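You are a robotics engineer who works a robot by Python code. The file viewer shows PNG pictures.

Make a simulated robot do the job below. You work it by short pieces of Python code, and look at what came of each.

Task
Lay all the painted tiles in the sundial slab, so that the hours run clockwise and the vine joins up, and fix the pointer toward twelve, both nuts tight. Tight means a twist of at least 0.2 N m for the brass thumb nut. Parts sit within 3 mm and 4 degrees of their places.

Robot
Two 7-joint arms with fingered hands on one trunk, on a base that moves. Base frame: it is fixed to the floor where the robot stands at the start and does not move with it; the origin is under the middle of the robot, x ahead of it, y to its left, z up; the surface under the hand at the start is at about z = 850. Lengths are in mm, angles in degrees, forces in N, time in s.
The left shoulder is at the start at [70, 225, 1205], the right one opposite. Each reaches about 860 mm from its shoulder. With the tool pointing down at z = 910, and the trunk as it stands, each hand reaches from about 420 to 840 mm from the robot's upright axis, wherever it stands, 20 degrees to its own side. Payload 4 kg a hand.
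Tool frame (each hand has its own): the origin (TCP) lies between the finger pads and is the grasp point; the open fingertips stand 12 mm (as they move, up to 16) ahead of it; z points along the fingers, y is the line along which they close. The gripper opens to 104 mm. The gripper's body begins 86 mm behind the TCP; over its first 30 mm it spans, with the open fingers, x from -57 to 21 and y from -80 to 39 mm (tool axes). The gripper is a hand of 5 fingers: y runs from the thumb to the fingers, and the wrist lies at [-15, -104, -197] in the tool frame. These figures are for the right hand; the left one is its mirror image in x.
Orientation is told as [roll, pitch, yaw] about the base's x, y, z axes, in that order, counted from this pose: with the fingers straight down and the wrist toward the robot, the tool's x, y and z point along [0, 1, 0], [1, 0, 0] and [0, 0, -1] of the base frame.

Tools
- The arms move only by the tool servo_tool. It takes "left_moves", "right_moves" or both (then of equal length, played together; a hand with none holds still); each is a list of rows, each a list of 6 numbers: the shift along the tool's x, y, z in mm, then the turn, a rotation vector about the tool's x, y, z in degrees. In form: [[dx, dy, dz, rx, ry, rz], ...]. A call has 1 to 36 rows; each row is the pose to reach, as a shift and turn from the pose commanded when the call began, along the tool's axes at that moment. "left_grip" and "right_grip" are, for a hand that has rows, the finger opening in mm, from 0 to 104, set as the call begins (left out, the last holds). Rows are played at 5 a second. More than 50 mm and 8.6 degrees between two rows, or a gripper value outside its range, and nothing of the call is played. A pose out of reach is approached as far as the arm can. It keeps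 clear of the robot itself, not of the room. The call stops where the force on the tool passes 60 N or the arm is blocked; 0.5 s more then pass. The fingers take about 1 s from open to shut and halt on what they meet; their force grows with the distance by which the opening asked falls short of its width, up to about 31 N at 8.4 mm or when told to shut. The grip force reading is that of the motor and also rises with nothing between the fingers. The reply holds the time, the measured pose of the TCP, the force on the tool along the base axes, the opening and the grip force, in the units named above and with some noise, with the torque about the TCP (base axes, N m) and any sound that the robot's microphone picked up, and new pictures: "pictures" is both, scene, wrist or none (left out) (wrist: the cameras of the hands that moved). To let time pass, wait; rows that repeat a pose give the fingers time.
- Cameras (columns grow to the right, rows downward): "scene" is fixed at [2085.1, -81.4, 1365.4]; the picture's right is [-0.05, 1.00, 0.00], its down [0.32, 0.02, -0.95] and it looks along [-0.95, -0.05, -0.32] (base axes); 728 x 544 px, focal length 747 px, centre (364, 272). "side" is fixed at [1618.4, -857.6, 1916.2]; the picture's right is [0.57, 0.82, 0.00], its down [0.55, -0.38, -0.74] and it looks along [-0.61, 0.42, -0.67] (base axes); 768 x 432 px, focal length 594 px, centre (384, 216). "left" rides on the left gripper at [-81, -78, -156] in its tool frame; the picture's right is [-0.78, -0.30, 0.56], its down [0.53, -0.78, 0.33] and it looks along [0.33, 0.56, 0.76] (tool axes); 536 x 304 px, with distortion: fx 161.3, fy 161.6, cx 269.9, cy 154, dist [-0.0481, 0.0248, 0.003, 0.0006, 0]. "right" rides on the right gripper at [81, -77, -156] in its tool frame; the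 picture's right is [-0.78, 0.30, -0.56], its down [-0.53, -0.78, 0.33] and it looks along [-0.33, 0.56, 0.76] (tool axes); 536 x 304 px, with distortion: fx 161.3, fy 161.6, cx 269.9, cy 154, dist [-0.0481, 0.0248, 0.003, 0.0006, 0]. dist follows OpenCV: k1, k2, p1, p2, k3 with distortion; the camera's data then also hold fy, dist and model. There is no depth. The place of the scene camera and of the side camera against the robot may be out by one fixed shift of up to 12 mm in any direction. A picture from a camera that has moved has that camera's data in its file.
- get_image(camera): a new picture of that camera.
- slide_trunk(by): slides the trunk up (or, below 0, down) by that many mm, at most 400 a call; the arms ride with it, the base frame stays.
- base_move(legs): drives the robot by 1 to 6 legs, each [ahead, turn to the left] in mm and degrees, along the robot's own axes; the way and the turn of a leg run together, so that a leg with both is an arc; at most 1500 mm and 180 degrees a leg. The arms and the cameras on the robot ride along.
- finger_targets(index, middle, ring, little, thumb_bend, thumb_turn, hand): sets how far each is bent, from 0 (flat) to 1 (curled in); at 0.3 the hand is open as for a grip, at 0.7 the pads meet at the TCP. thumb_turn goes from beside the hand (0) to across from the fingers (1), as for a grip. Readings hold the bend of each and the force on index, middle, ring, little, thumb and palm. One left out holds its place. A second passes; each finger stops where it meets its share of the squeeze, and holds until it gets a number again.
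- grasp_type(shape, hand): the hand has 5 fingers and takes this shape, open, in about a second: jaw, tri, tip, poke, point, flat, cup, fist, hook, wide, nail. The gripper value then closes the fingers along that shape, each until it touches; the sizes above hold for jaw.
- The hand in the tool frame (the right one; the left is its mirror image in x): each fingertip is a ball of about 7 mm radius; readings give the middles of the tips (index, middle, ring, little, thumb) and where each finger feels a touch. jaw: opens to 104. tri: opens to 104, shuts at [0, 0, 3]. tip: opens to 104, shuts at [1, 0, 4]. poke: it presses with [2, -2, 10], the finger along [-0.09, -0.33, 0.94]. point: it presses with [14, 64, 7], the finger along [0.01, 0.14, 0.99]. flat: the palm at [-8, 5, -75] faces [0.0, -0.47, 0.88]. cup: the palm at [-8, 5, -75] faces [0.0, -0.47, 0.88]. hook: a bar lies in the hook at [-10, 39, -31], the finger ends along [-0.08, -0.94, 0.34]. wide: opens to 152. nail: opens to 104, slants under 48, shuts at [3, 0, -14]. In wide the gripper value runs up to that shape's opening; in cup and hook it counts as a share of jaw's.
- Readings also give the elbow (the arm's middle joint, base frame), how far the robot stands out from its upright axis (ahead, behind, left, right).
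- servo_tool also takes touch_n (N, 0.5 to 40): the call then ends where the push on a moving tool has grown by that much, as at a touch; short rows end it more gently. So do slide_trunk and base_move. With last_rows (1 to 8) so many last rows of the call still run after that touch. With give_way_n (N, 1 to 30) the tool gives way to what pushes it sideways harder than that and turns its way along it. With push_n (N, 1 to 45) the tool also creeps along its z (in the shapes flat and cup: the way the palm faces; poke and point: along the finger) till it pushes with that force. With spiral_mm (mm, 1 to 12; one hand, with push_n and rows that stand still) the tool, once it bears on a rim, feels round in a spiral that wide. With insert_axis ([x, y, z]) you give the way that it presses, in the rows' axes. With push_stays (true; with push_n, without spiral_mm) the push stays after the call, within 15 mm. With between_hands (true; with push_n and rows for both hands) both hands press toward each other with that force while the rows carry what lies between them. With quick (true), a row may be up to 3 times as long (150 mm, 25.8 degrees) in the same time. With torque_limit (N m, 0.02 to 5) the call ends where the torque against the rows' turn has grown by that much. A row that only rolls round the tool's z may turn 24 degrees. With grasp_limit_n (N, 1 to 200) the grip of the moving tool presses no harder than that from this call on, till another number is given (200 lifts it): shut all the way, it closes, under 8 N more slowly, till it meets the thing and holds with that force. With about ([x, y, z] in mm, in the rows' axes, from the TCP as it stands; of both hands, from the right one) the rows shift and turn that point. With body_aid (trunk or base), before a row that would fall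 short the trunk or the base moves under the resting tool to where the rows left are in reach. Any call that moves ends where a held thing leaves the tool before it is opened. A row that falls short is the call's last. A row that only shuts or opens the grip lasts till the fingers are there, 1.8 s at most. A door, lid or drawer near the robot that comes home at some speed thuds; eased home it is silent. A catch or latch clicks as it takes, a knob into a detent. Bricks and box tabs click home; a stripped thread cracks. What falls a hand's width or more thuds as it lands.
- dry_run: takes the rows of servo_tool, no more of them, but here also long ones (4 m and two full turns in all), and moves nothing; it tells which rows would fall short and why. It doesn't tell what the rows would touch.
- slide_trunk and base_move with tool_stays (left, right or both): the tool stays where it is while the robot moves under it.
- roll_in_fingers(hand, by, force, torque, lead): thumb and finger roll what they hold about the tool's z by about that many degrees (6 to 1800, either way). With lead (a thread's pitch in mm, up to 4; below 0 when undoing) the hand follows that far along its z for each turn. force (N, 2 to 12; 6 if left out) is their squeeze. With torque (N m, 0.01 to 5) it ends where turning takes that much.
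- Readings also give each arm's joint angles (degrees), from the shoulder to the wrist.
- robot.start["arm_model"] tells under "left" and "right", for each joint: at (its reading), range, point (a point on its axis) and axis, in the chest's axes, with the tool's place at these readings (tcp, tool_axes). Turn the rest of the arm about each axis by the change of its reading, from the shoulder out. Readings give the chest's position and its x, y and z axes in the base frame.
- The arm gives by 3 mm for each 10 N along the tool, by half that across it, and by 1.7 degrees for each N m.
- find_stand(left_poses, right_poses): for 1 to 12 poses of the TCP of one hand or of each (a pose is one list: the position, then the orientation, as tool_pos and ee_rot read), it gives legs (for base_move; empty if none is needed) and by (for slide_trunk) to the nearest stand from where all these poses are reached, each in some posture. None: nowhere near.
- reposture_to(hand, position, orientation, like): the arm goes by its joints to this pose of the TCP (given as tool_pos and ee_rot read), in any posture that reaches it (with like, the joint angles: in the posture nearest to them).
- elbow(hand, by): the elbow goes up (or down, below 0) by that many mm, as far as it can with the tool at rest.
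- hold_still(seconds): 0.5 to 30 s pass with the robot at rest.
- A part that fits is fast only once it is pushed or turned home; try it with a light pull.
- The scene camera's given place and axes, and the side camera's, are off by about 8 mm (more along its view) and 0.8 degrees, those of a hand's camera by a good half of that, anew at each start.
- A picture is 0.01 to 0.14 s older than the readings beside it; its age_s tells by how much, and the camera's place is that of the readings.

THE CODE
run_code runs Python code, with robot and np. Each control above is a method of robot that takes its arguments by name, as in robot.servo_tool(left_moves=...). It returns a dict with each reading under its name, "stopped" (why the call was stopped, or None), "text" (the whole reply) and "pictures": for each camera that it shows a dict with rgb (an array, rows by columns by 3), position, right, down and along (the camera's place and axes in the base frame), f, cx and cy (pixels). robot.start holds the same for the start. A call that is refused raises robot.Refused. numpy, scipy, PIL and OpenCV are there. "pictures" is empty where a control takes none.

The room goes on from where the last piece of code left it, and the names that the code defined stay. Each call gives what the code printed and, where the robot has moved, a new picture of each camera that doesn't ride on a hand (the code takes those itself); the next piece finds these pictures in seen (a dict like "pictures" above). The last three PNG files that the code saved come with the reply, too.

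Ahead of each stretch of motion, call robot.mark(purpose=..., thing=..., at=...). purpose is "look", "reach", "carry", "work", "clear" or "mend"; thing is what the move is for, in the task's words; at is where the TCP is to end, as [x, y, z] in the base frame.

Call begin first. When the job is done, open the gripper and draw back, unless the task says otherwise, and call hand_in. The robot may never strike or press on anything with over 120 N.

Request:
begin()

```text
The code runs in /workdir/runs/start0.
t: 0.0
left_tool_pos: [595.7, 111.4, 1106.1]
left_ee_rot: [0.1, 0.0, 0.1]
left_ft_force: [-0.3, -0.2, 0.5]
left_moment: [0.0, -0.01, 0.02]
left_finger_gap: 103.7
left_grip_force: 0.0
left_shape: jaw
left_bend: [0.3, 0.3, 0.3, 0.3, 0.3, 0.97]
left_finger forces: [0.0, 0.0, 0.1, 0.1, 0.1, 0.0]
left_fingertips: [[-5.9, 58.5, 2.6], [10.4, 59.2, 3.6], [27.6, 59.2, 0.6], [42.8, 58.0, -19.1], [-0.1, -58.9, 2.2]]
left_joint angles: [67.1, 19.3, -39.3, 99.7, 35.0, -110.0, 43.3]
left_elbow: [365.8, 322.4, 1099.6]
right_tool_pos: [504.5, -333.4, 1123.6]
right_ee_rot: [0.0, 0.1, 0.0]
right_ft_force: [-0.4, 0.4, -0.9]
right_moment: [-0.03, 0.0, 0.03]
right_finger_gap: 103.8
right_grip_force: 0.1
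right_shape: jaw
right_bend: [0.3, 0.3, 0.3, 0.3, 0.3, 0.97]
right_finger forces: [0.1, 0.0, 0.0, 0.0, 0.0, 0.0]
right_fingertips: [[5.7, 58.2, 2.9], [-11.3, 59.2, 3.6], [-27.8, 59.6, 0.0], [-42.7, 56.5, -19.8], [-0.1, -58.7, 2.6]]
right_joint angles: [-13.8, 123.8, 17.3, 116.7, 94.1, -47.2, 45.2]
right_elbow: [135.0, -498.5, 1386.7]
trunk travel left (down, up): [-700.0, 240.0]
robot x, y, heading: [-1.8, -3.2, -0.0]
stands out: [672.0, 270.0, 397.0, 577.0]
chest position: [-0.9, -1.9, 1205.5]
chest axes: [[1.0, 0.0, -0.0002], [0.0, 1.0, 0.0001], [0.0002, -0.0001, 1.0]]
at 0 s; pictures: scene, side
```

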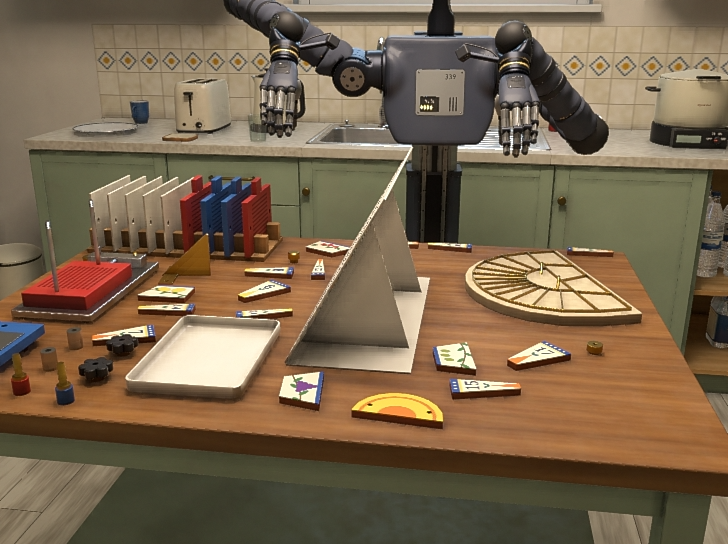

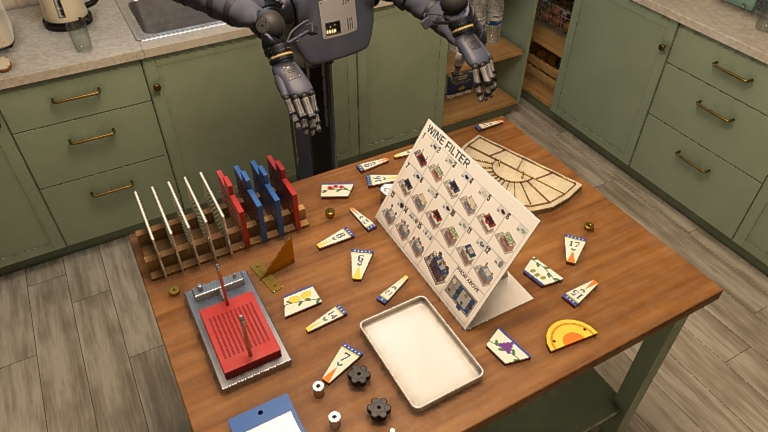

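```python
import numpy as np, cv2, json
from PIL import Image
print(robot.start.keys())
print(robot.start['text'][:200])
P={}
for c in ['scene','side','left','right']:
    r=robot.get_image(camera=c)
    P[c]=r['pictures'][c]
    print(c,{k:(v if k!='rgb' else v.shape) for k,v in P[c].items()})
def save(img,name,s=1,box=None):
    if box is not None:
        x0,y0,x1,y1=box; img=img[y0:y1,x0:x1]
    im=Image.fromarray(np.ascontiguousarray(img)); 
    if s!=1: im=im.resize((int(im.width*s),int(im.height*s)),Image.LANCZOS)
    im.save(name)
save(P['left']['rgb'],'l.png',2.5)
save(P['right']['rgb'],'r.png',2.5)
save(P['side']['rgb'],'s.png',3,(130,100,730,432))
print(robot.start['arm_model'])
```

```text
dict_keys(['stopped', 'text', 't', 'left_tool_pos', 'left_ee_rot', 'left_ft_force', 'left_moment', 'left_finger_gap', 'left_grip_force', 'left_shape', 'left_bend', 'left_finger forces', 'left_fingertips', 'left_joint angles', 'left_elbow', 'right_tool_pos', 'right_ee_rot', 'right_ft_force', 'right_moment', 'right_finger_gap', 'right_grip_force', 'right_shape', 'right_bend', 'right_finger forces', 'right_fingertips', 'right_joint angles', 'right_elbow', 'trunk travel left (down, up)', 'robot x, y, heading', 'stands out', 'chest position', 'chest axes', 'pictures', 'arm_model'])
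t: 0.0
left_tool_pos: [595.7, 111.4, 1106.1]
left_ee_rot: [0.1, 0.0, 0.1]
left_ft_force: [-0.3, -0.2, 0.5]
left_moment: [0.0, -0.01, 0.02]
left_finger_gap: 103.7
left_grip_force: 0.0
left_shape: jaw
l
scene {'position': array([2085.1,  -81.4, 1365.4]), 'right': array([-0.0526,  0.9986,  0.    ]), 'down': array([ 0.3208,  0.0169, -0.947 ]), 'along': array([-0.9457, -0.0498, -0.3213]), 'f': 747.3, 'cx': 364.0, 'cy': 272.0, 'age_s': 0.089, 'rgb': (544, 728, 3)}
side {'position': array([1618.4, -857.6, 1916.2]), 'right': array([0.569 , 0.8223, 0.    ]), 'down': array([ 0.5488, -0.3797, -0.7448]), 'along': array([-0.6124,  0.4238, -0.6673]), 'f': 593.5, 'cx': 384.0, 'cy': 216.0, 'age_s': 0.08, 'rgb': (432, 768, 3)}
left {'position': array([ 517.3,   30.6, 1260.7]), 'right': array([-0.298 , -0.7757, -0.5564]), 'down': array([-0.7757,  0.5364, -0.3325]), 'along': array([ 0.5564,  0.3325, -0.7616]), 'f': 161.3, 'cx': 269.9, 'cy': 154.0, 'fy': 161.6, 'dist': array([-0.0481,  0.0248,  0.003 ,  0.0006,  0.    ]), 'model': 'radial', 'age_s': 0.038, 'rgb': (304, 536, 3)}
right {'position': array([ 427.5, -252.3, 1280.3]), 'right': array([ 0.2966, -0.7767,  0.5556]), 'down': array([-0.7774, -0.5344, -0.332 ]), 'along': array([ 0.5547, -0.3334, -0.7623]), 'f': 161.3, 'cx': 269.9, 'cy': 154.0, 'fy': 161.6, 'dist': array([-0.0481,  0.0248,  0.003 ,  0.0006,  0.    ]), 'model': 'radial', 'age_s': 0.026, 'rgb': (304, 536, 3)}
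{'left': {'at': [67.1, 19.29, -39.26, 99.71, 34.98, -110.02, 43.31], 'range': [[-66.0, 170.0], [-23.0, 147.0], [-147.0, 147.0], [2.0, 144.0], [-164.0, 164.0], [-115.0, 115.0], [-172.0, 172.0]], 'point': [[69.8, 155.1, 0.1], [69.8, 225.1, 0.1], [155.9, 257.8, -36.3], [366.6, 322.2, -108.5], [419.1, 262.7, -45.6], [490.8, 126.9, 98.7], [523.9, 126.9, 54.8]], 'axis': [[0.0, -1.0, 0.0001], [0.389, 0.0001, 0.9212], [-0.8695, -0.3303, 0.3672], [-0.0106, -0.7309, -0.6825], [-0.34, 0.6445, -0.6849], [-0.5478, -0.7277, -0.4128], [-0.6019, 0.0001, 0.7986]], 'slides': [False, False, False, False, False, False, False], 'tcp': [595.3, 111.9, -98.5], 'tool_axes': [[-0.0001, 1.0, -0.0001], [1.0, 0.0001, 0.0001], [0.0001, -0.0001, -1.0]]}, 'right': {'at': [-13.77, 123.75, 17.31, 116.7, 94.07, -47.24, 45.2], 'range': [[-66.0, 170.0], [-23.0, 147.0], [-147.0, 147.0], [2.0, 144.0], [-164.0, 164.0], [-115.0, 115.0], [-172.0, 172.0]], 'point': [[69.8, -154.9, 0.1], [69.8, -224.9, 0.1], [82.9, -307.2, 53.5], [133.1, -495.9, 178.5], [225.8, -457.6, 165.4], [399.0, -347.8, 116.7], [432.2, -347.7, 72.8]], 'axis': [[0.0, -1.0, 0.0001], [-0.9713, 0.0, 0.2378], [0.1321, -0.8314, 0.5397], [-0.1002, 0.5305, 0.8417], [0.8217, 0.5212, -0.2307], [0.5668, -0.7046, 0.4271], [0.602, 0.0002, -0.7985]], 'slides': [False, False, False, False, False, False, False], 'tcp': [503.5, -332.7, -80.5], 'tool_axes': [[-0.0002, 1.0, 0.0001], [1.0, 0.0002, 0.0002], [0.0002, 0.0001, -1.0]]}}
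at 0 s; pictures: l.png, r.png, s.png
```

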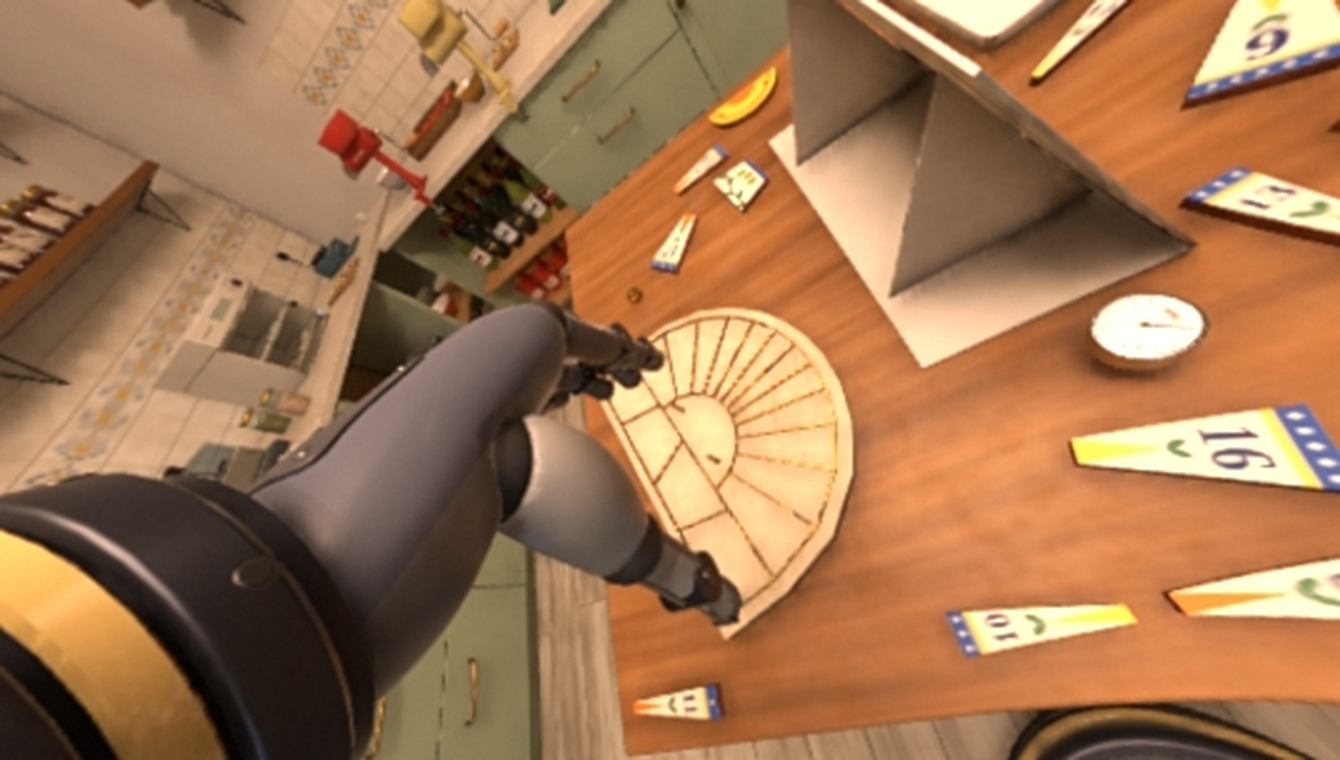

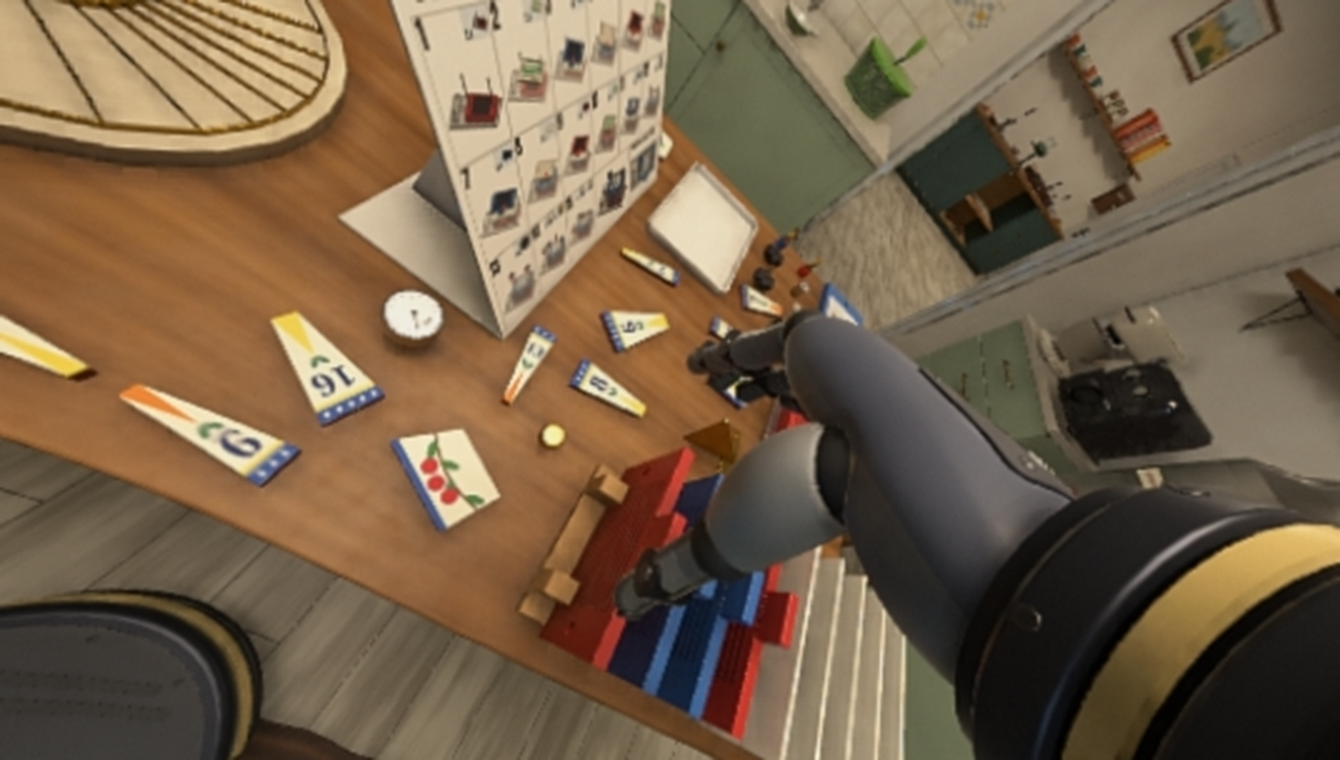

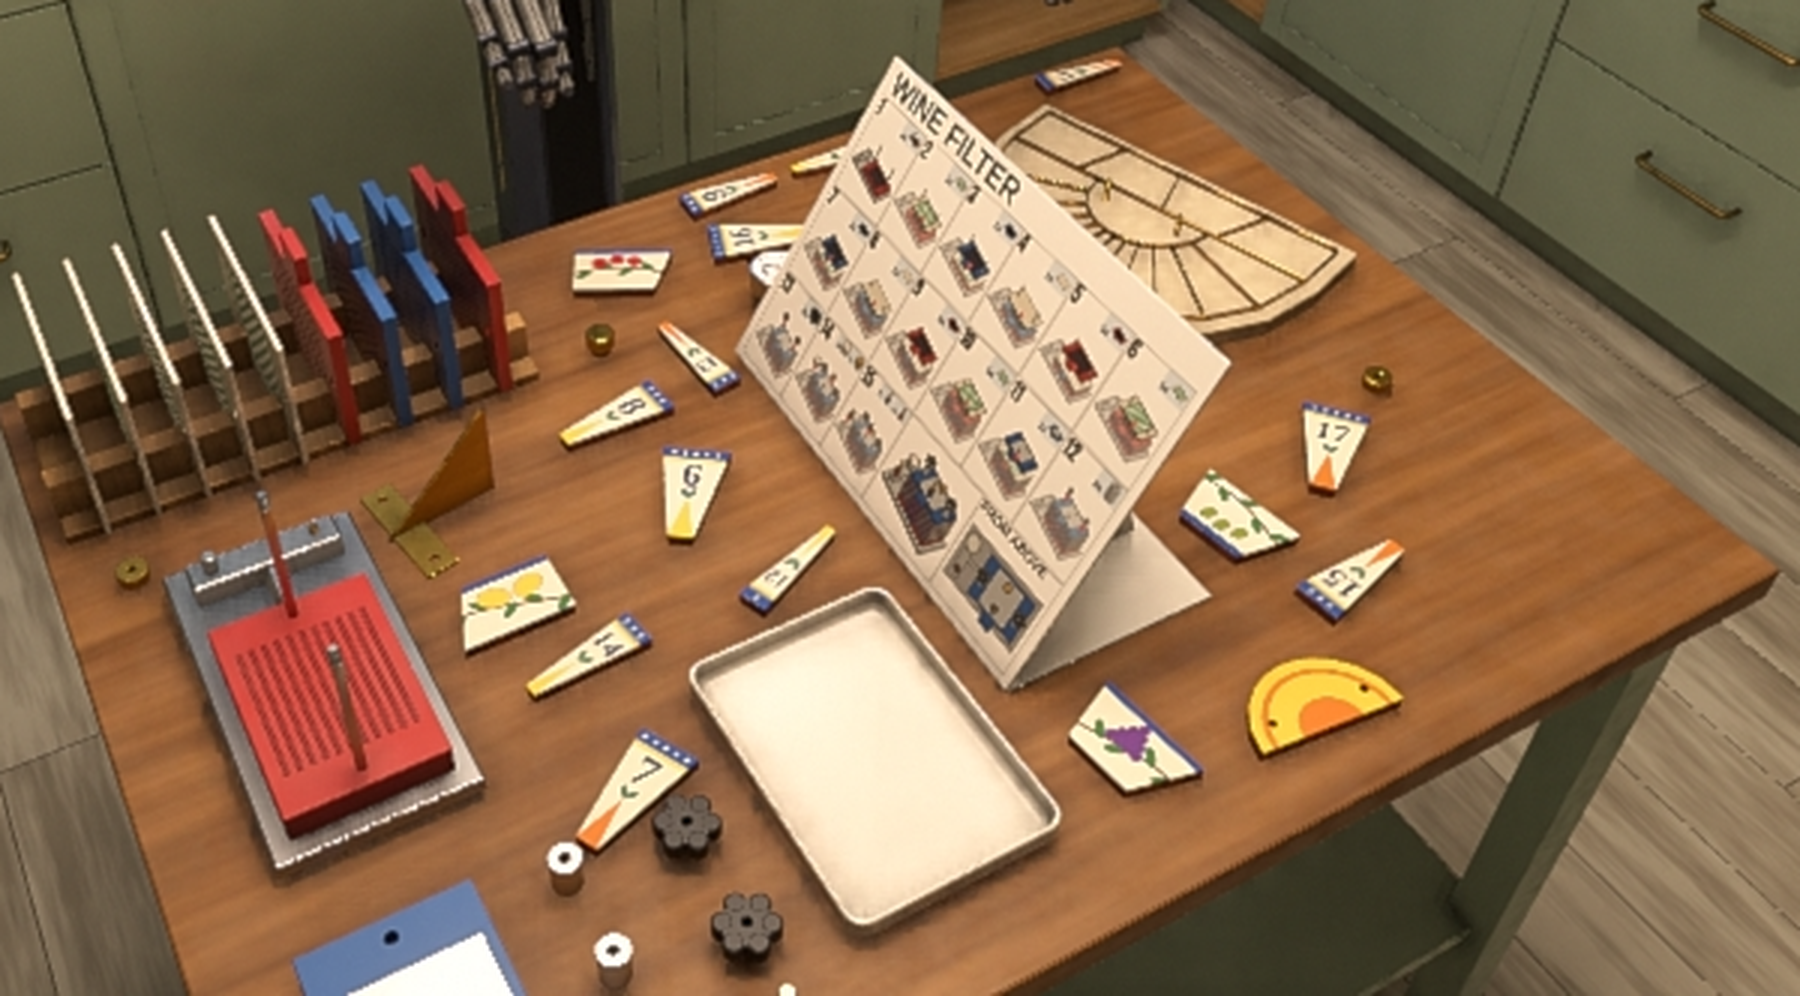

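```python
def grab(c,n=1):
    acc=None
    for i in range(n):
        p=robot.get_image(camera=c)['pictures'][c]
        acc=p['rgb'].astype(np.float32) if acc is None else acc+p['rgb']
    q=dict(p); q['rgb']=np.clip(acc/n+0.5,0,255).astype(np.uint8); q['rgbf']=acc/n
    return q
def proj(cam,X):
    X=np.asarray(X,float); d=X-cam['position']
    x=d@cam['right']; y=d@cam['down']; z=d@cam['along']
    xn=x/z; yn=y/z
    if 'dist' in cam:
        k1,k2,p1,p2,k3=cam['dist']; r2=xn*xn+yn*yn
        f=1+k1*r2+k2*r2*r2+k3*r2**3
        xd=xn*f+2*p1*xn*yn+p2*(r2+2*xn*xn); yd=yn*f+p1*(r2+2*yn*yn)+2*p2*xn*yn
        xn,yn=xd,yd
    u=cam['f']*xn+cam['cx']; v=cam.get('fy',cam['f'])*yn+cam['cy']
    u=np.where(z>1,u,-1e4); v=np.where(z>1,v,-1e4)
    return np.stack([u,v],-1)
def ray(cam,uv):
    uv=np.asarray(uv,float)
    xd=(uv[...,0]-cam['cx'])/cam['f']; yd=(uv[...,1]-cam['cy'])/cam.get('fy',cam['f'])
    xn,yn=xd.copy(),yd.copy()
    if 'dist' in cam:
        k1,k2,p1,p2,k3=cam['dist']
        for i in range(40):
            r2=xn*xn+yn*yn; f=1+k1*r2+k2*r2*r2+k3*r2**3
            xn=0.5*xn+0.5*(xd-2*p1*xn*yn-p2*(r2+2*xn*xn))/f; yn=0.5*yn+0.5*(yd-p1*(r2+2*yn*yn)-2*p2*xn*yn)/f
    d=xn[...,None]*cam['right']+yn[...,None]*cam['down']+cam['along']
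    return d/np.linalg.norm(d,axis=-1,keepdims=True)
def unproj(cam,uv,z):
    d=ray(cam,uv); t=(z-cam['position'][2])/d[...,2]
    return cam['position']+d*t[...,None]
def ortho(cam,x0,x1,y0,y1,z,s=1.0,grid=50,img=None):
    # picture: up = +x, left = +y
    xs=x1-(np.arange(int((x1-x0)*s))+0.5)/s; ys=y1-(np.arange(int((y1-y0)*s))+0.5)/s
    X,Y=np.meshgrid(xs,ys,indexing='ij')
    uv=proj(cam,np.stack([X,Y,np.full_like(X,z)],-1)).astype(np.float32)
    im=cv2.remap(cam['rgb'] if img is None else img,uv[...,0],uv[...,1],cv2.INTER_CUBIC)
    if grid:
        im=im.copy()
        for gx in range(int(np.ceil(x0/grid))*grid,int(x1)+1,grid):
            r=int((x1-gx)*s); cv2.putText(im,str(gx),(2,r+4),0,0.4,(0,255,255),1)
            for gy in range(int(np.ceil(y0/grid))*grid,int(y1)+1,grid):
                c=int((y1-gy)*s); cv2.drawMarker(im,(c,r),(0,255,255),cv2.MARKER_CROSS,5,1)
        for gy in range(int(np.ceil(y0/grid))*grid,int(y1)+1,grid):
            c=int((y1-gy)*s); cv2.putText(im,str(gy),(c-14,12),0,0.4,(0,255,255),1)
    return im
S0={c:grab(c,8) for c in ['scene','side','left','right']}
save(ortho(S0['side'],300,1300,-750,500,856,1.2),'o_side.png')
save(ortho(S0['scene'],300,1300,-750,500,856,1.2),'o_scene.png')
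save(ortho(S0['left'],300,1300,-750,500,856,1.2),'o_left.png')
```

```text
at 0 s; pictures: o_side.png, o_scene.png, o_left.png
```

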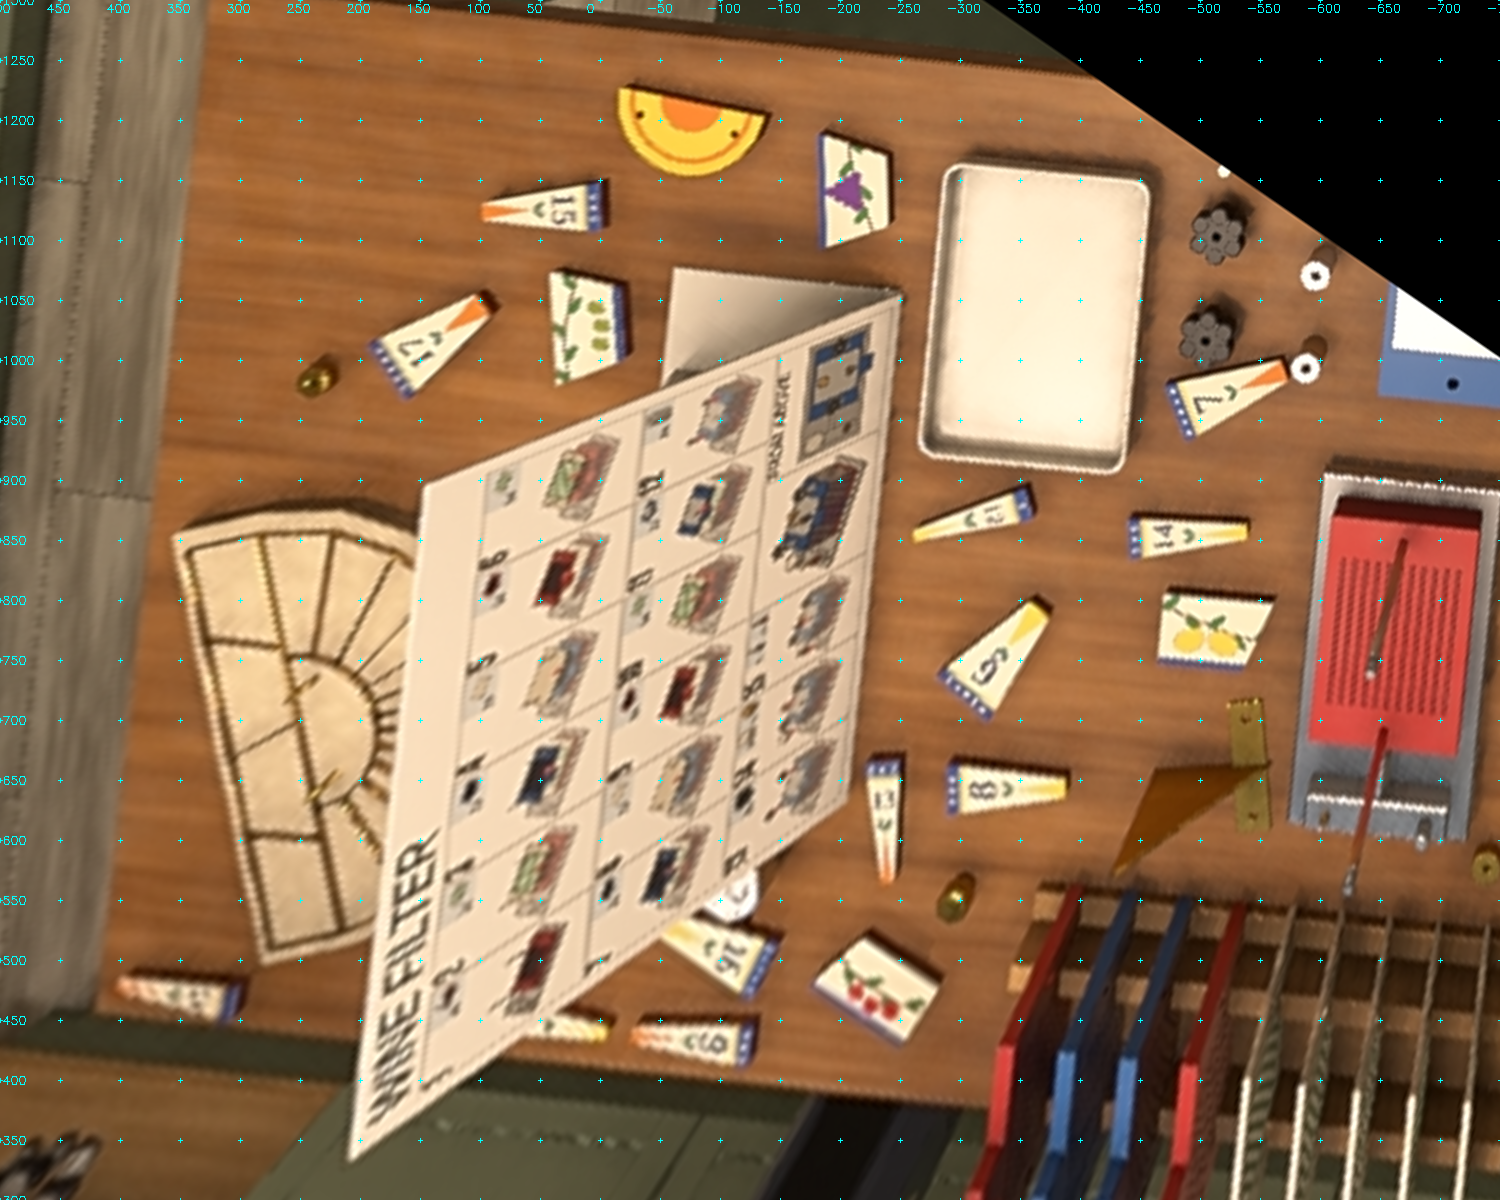

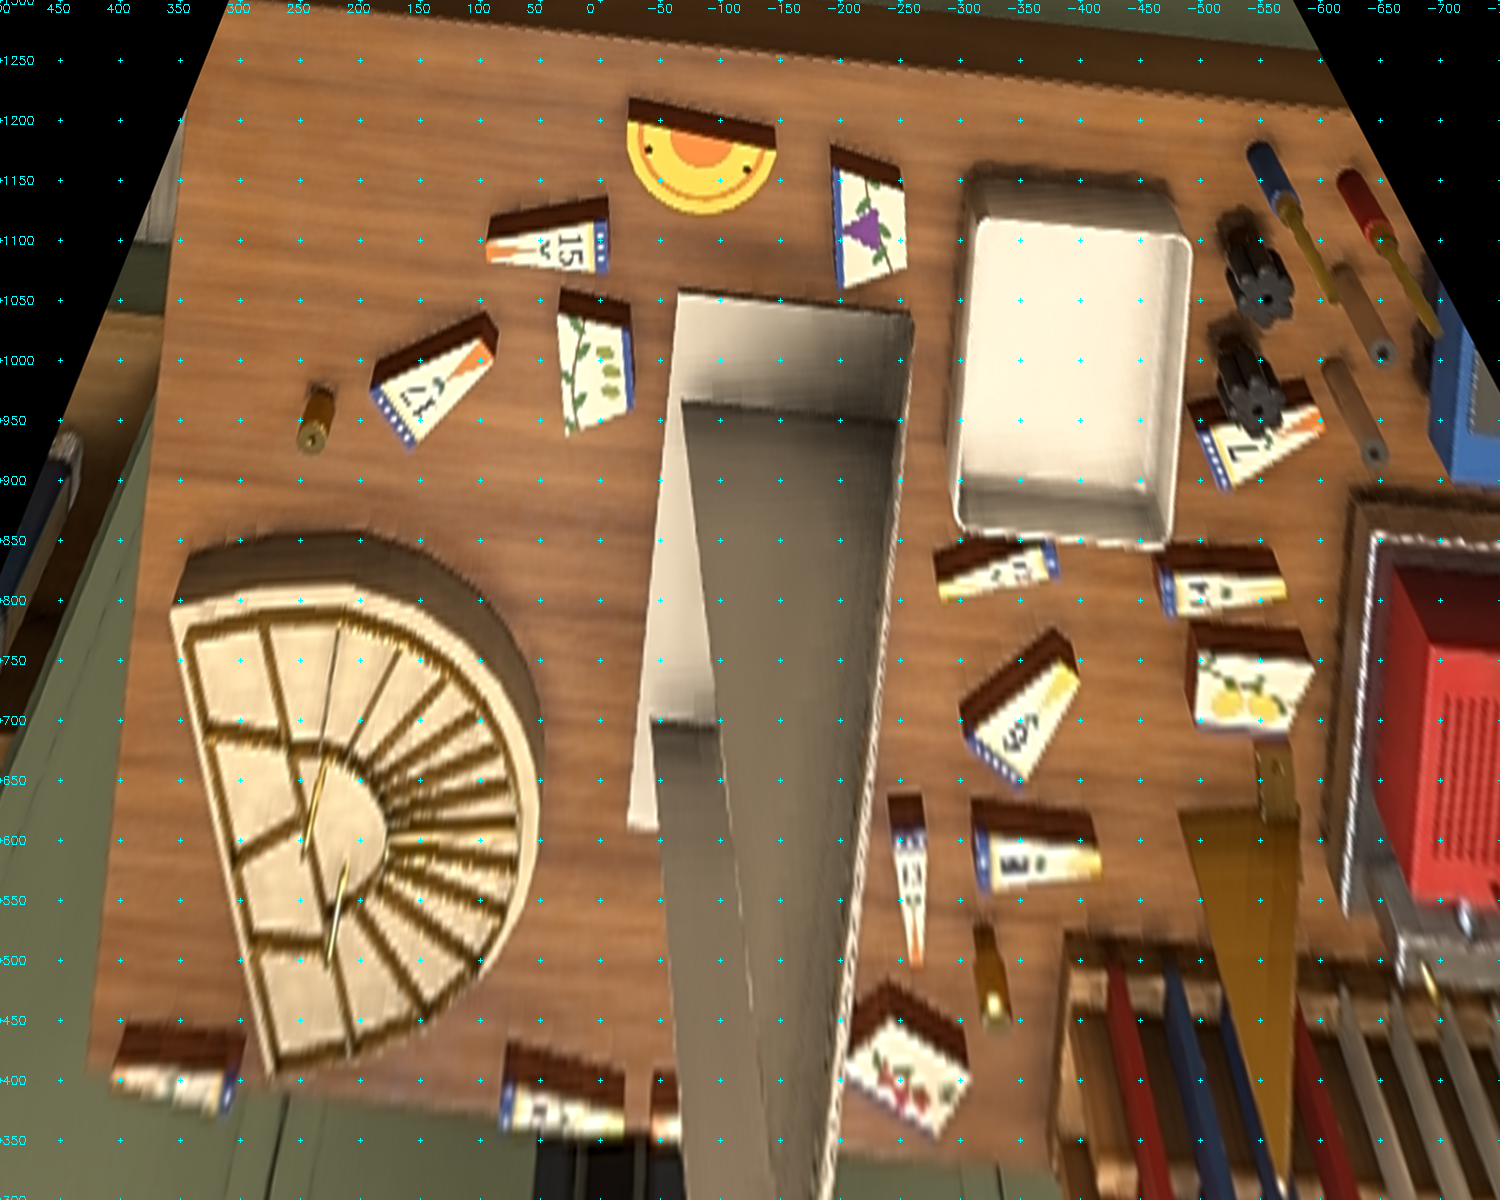

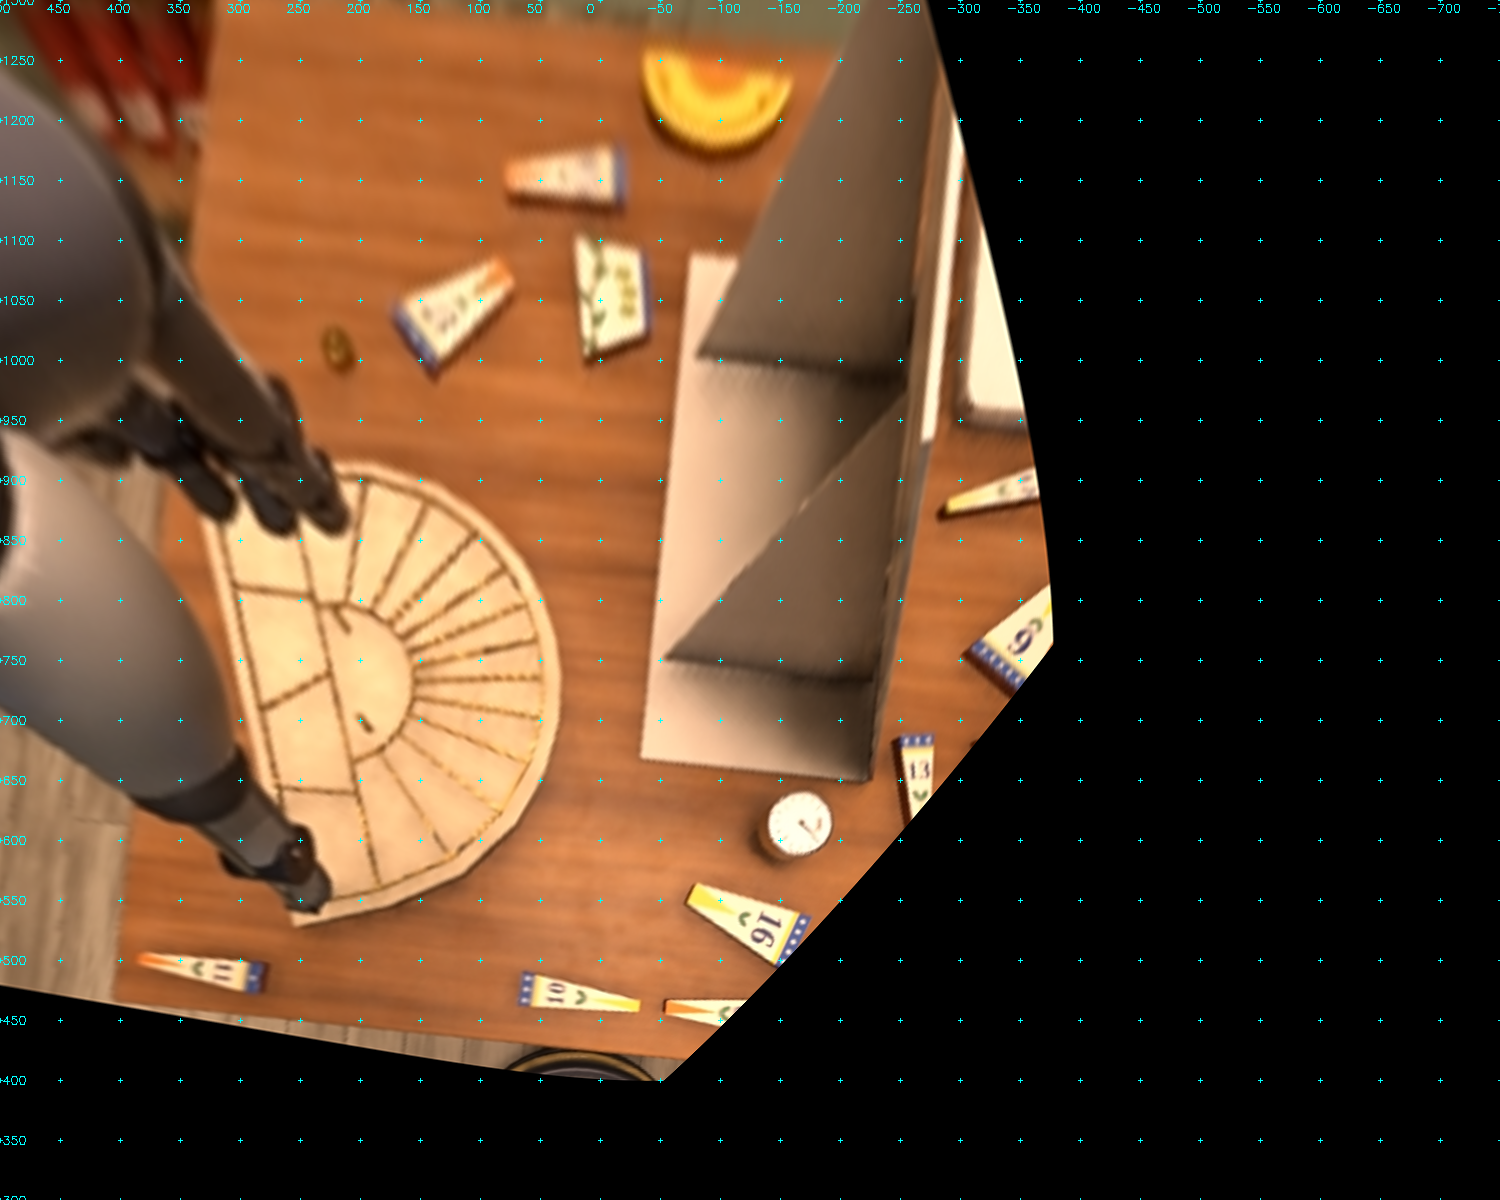

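```python
import time
save(S0['scene']['rgb'],'a.png',7,(450,235,660,365))
save(S0['scene']['rgb'],'b.png',6,(90,220,360,360))
save(ortho(S0['side'],-1500,2200,-1500,2200,0,0.35,grid=250),'c.png')
```

```text
at 0 s; pictures: a.png, b.png, c.png
```

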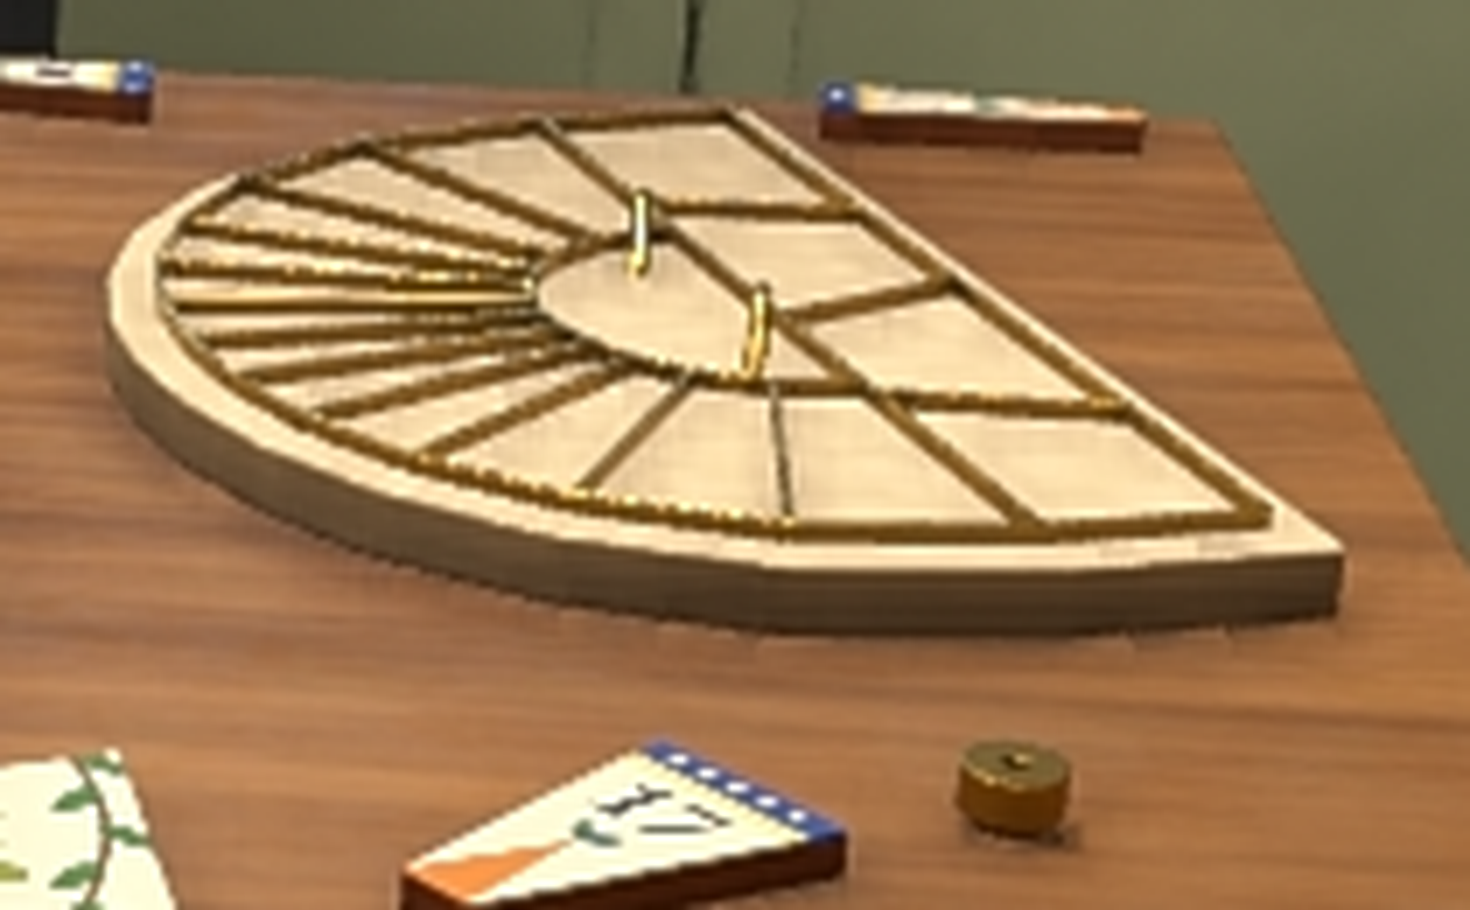

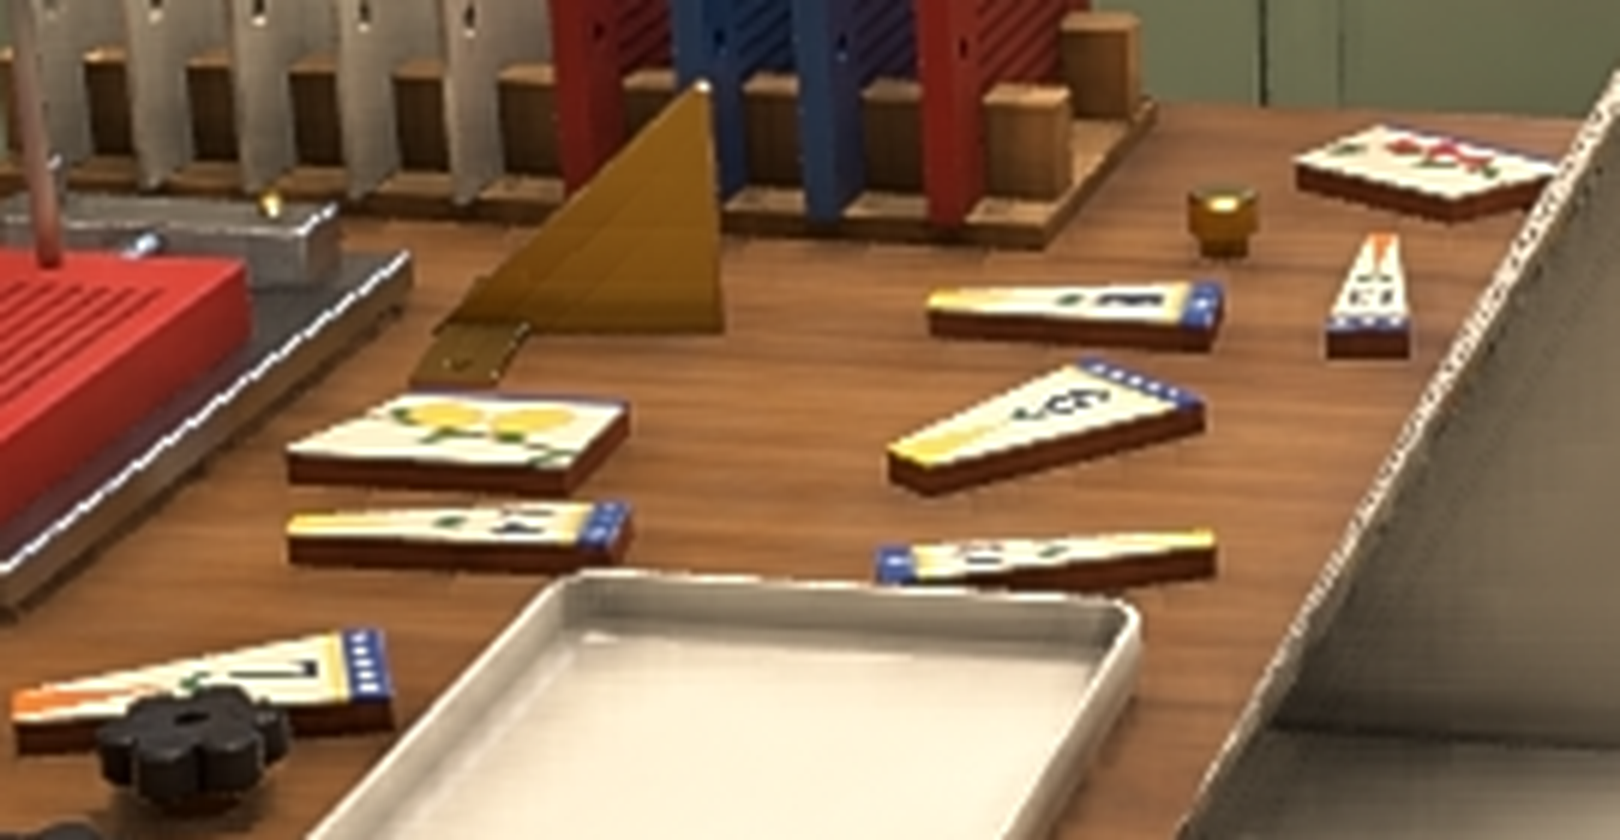

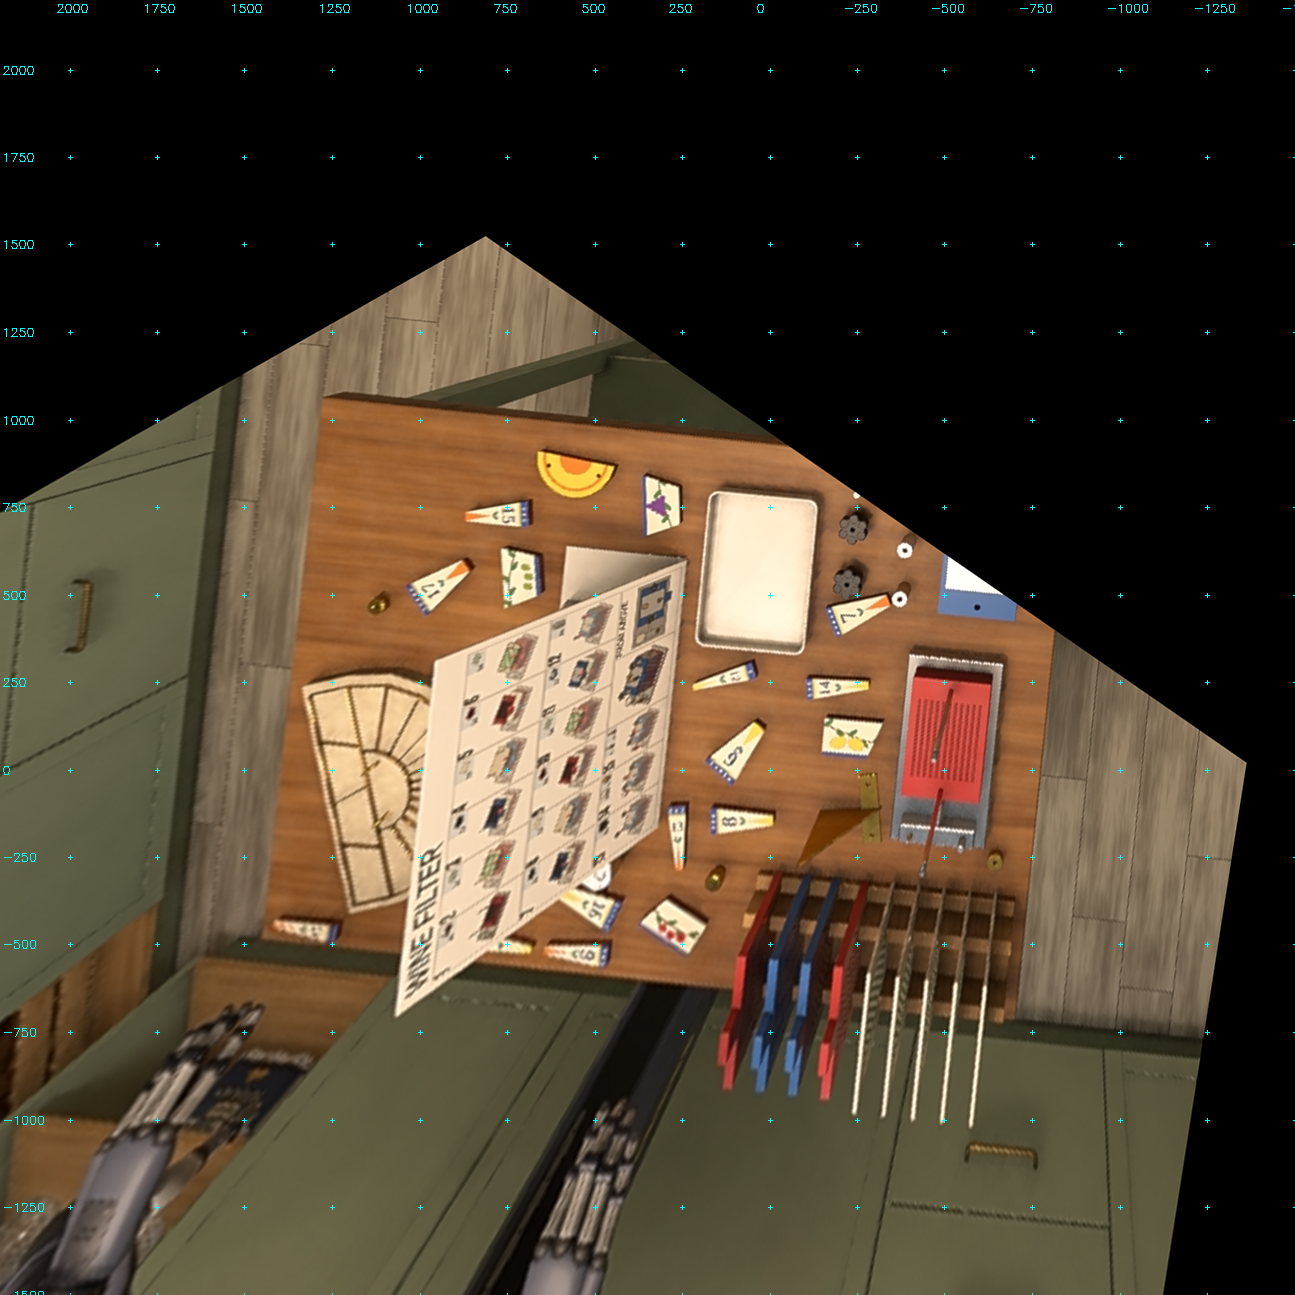

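```python
for i in range(5):
    r=robot.get_image(camera='left'); p=r['pictures']['left']
    print(p['position'],p['along'],[r.get(k) for k in ['t','left_tool_pos','left_ee_rot','robot x, y, heading']])
print(r['text'])
def zoom(cam,box,s,name,step=10,pts=None):
    x0,y0,x1,y1=box
    img=cam['rgb'] if isinstance(cam,dict) else cam
    M=np.array([[s,0,-(x0-0.5)*s-0.5],[0,s,-(y0-0.5)*s-0.5]],float)
    im=cv2.warpAffine(img,M,(int((x1-x0)*s),int((y1-y0)*s)),flags=cv2.INTER_CUBIC)
    if step:
        for x in range((x0//step+1)*step,x1,step):
            c=int(round((x-x0+0.5)*s-0.5)); cv2.line(im,(c,0),(c,6),(0,255,255),1)
            if x%(2*step)==0: cv2.putText(im,str(x),(c-12,18),0,0.4,(0,255,255),1)
        for y in range((y0//step+1)*step,y1,step):
            c=int(round((y-y0+0.5)*s-0.5)); cv2.line(im,(0,c),(6,c),(0,255,255),1)
            if y%(2*step)==0: cv2.putText(im,str(y),(8,c+4),0,0.4,(0,255,255),1)
    if pts is not None:
        for pl in pts:
            q=(np.asarray(pl)-[x0-0.5,y0-0.5])*s-0.5
            if len(q)==1: cv2.drawMarker(im,tuple(int(round(v)) for v in q[0]),(0,255,0),cv2.MARKER_CROSS,9,1)
            else: cv2.polylines(im,[np.round(q*16).astype(np.int32)],False,(0,255,0),1,cv2.LINE_AA,4)
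    if name: Image.fromarray(im).save(name)
    return im
save(ortho(S0['left'],500,940,0,360,866,3,grid=50),'a.png')
save(ortho(S0['right'],350,1050,-600,300,860,1.6,grid=50),'b.png')
save(ortho(S0['scene'],440,880,0,400,866,3,grid=50),'c.png')
```

```text
[ 517.3   30.6 1260.7] [ 0.5564  0.3325 -0.7616] [None, None, None, None]
[ 517.3   30.6 1260.7] [ 0.5564  0.3325 -0.7616] [None, None, None, None]
[ 517.3   30.6 1260.7] [ 0.5564  0.3325 -0.7616] [None, None, None, None]
[ 517.3   30.6 1260.7] [ 0.5564  0.3325 -0.7616] [None, None, None, None]
[ 517.3   30.6 1260.7] [ 0.5564  0.3325 -0.7616] [None, None, None, None]
taken
at 0 s; pictures: a.png, b.png, c.png
```

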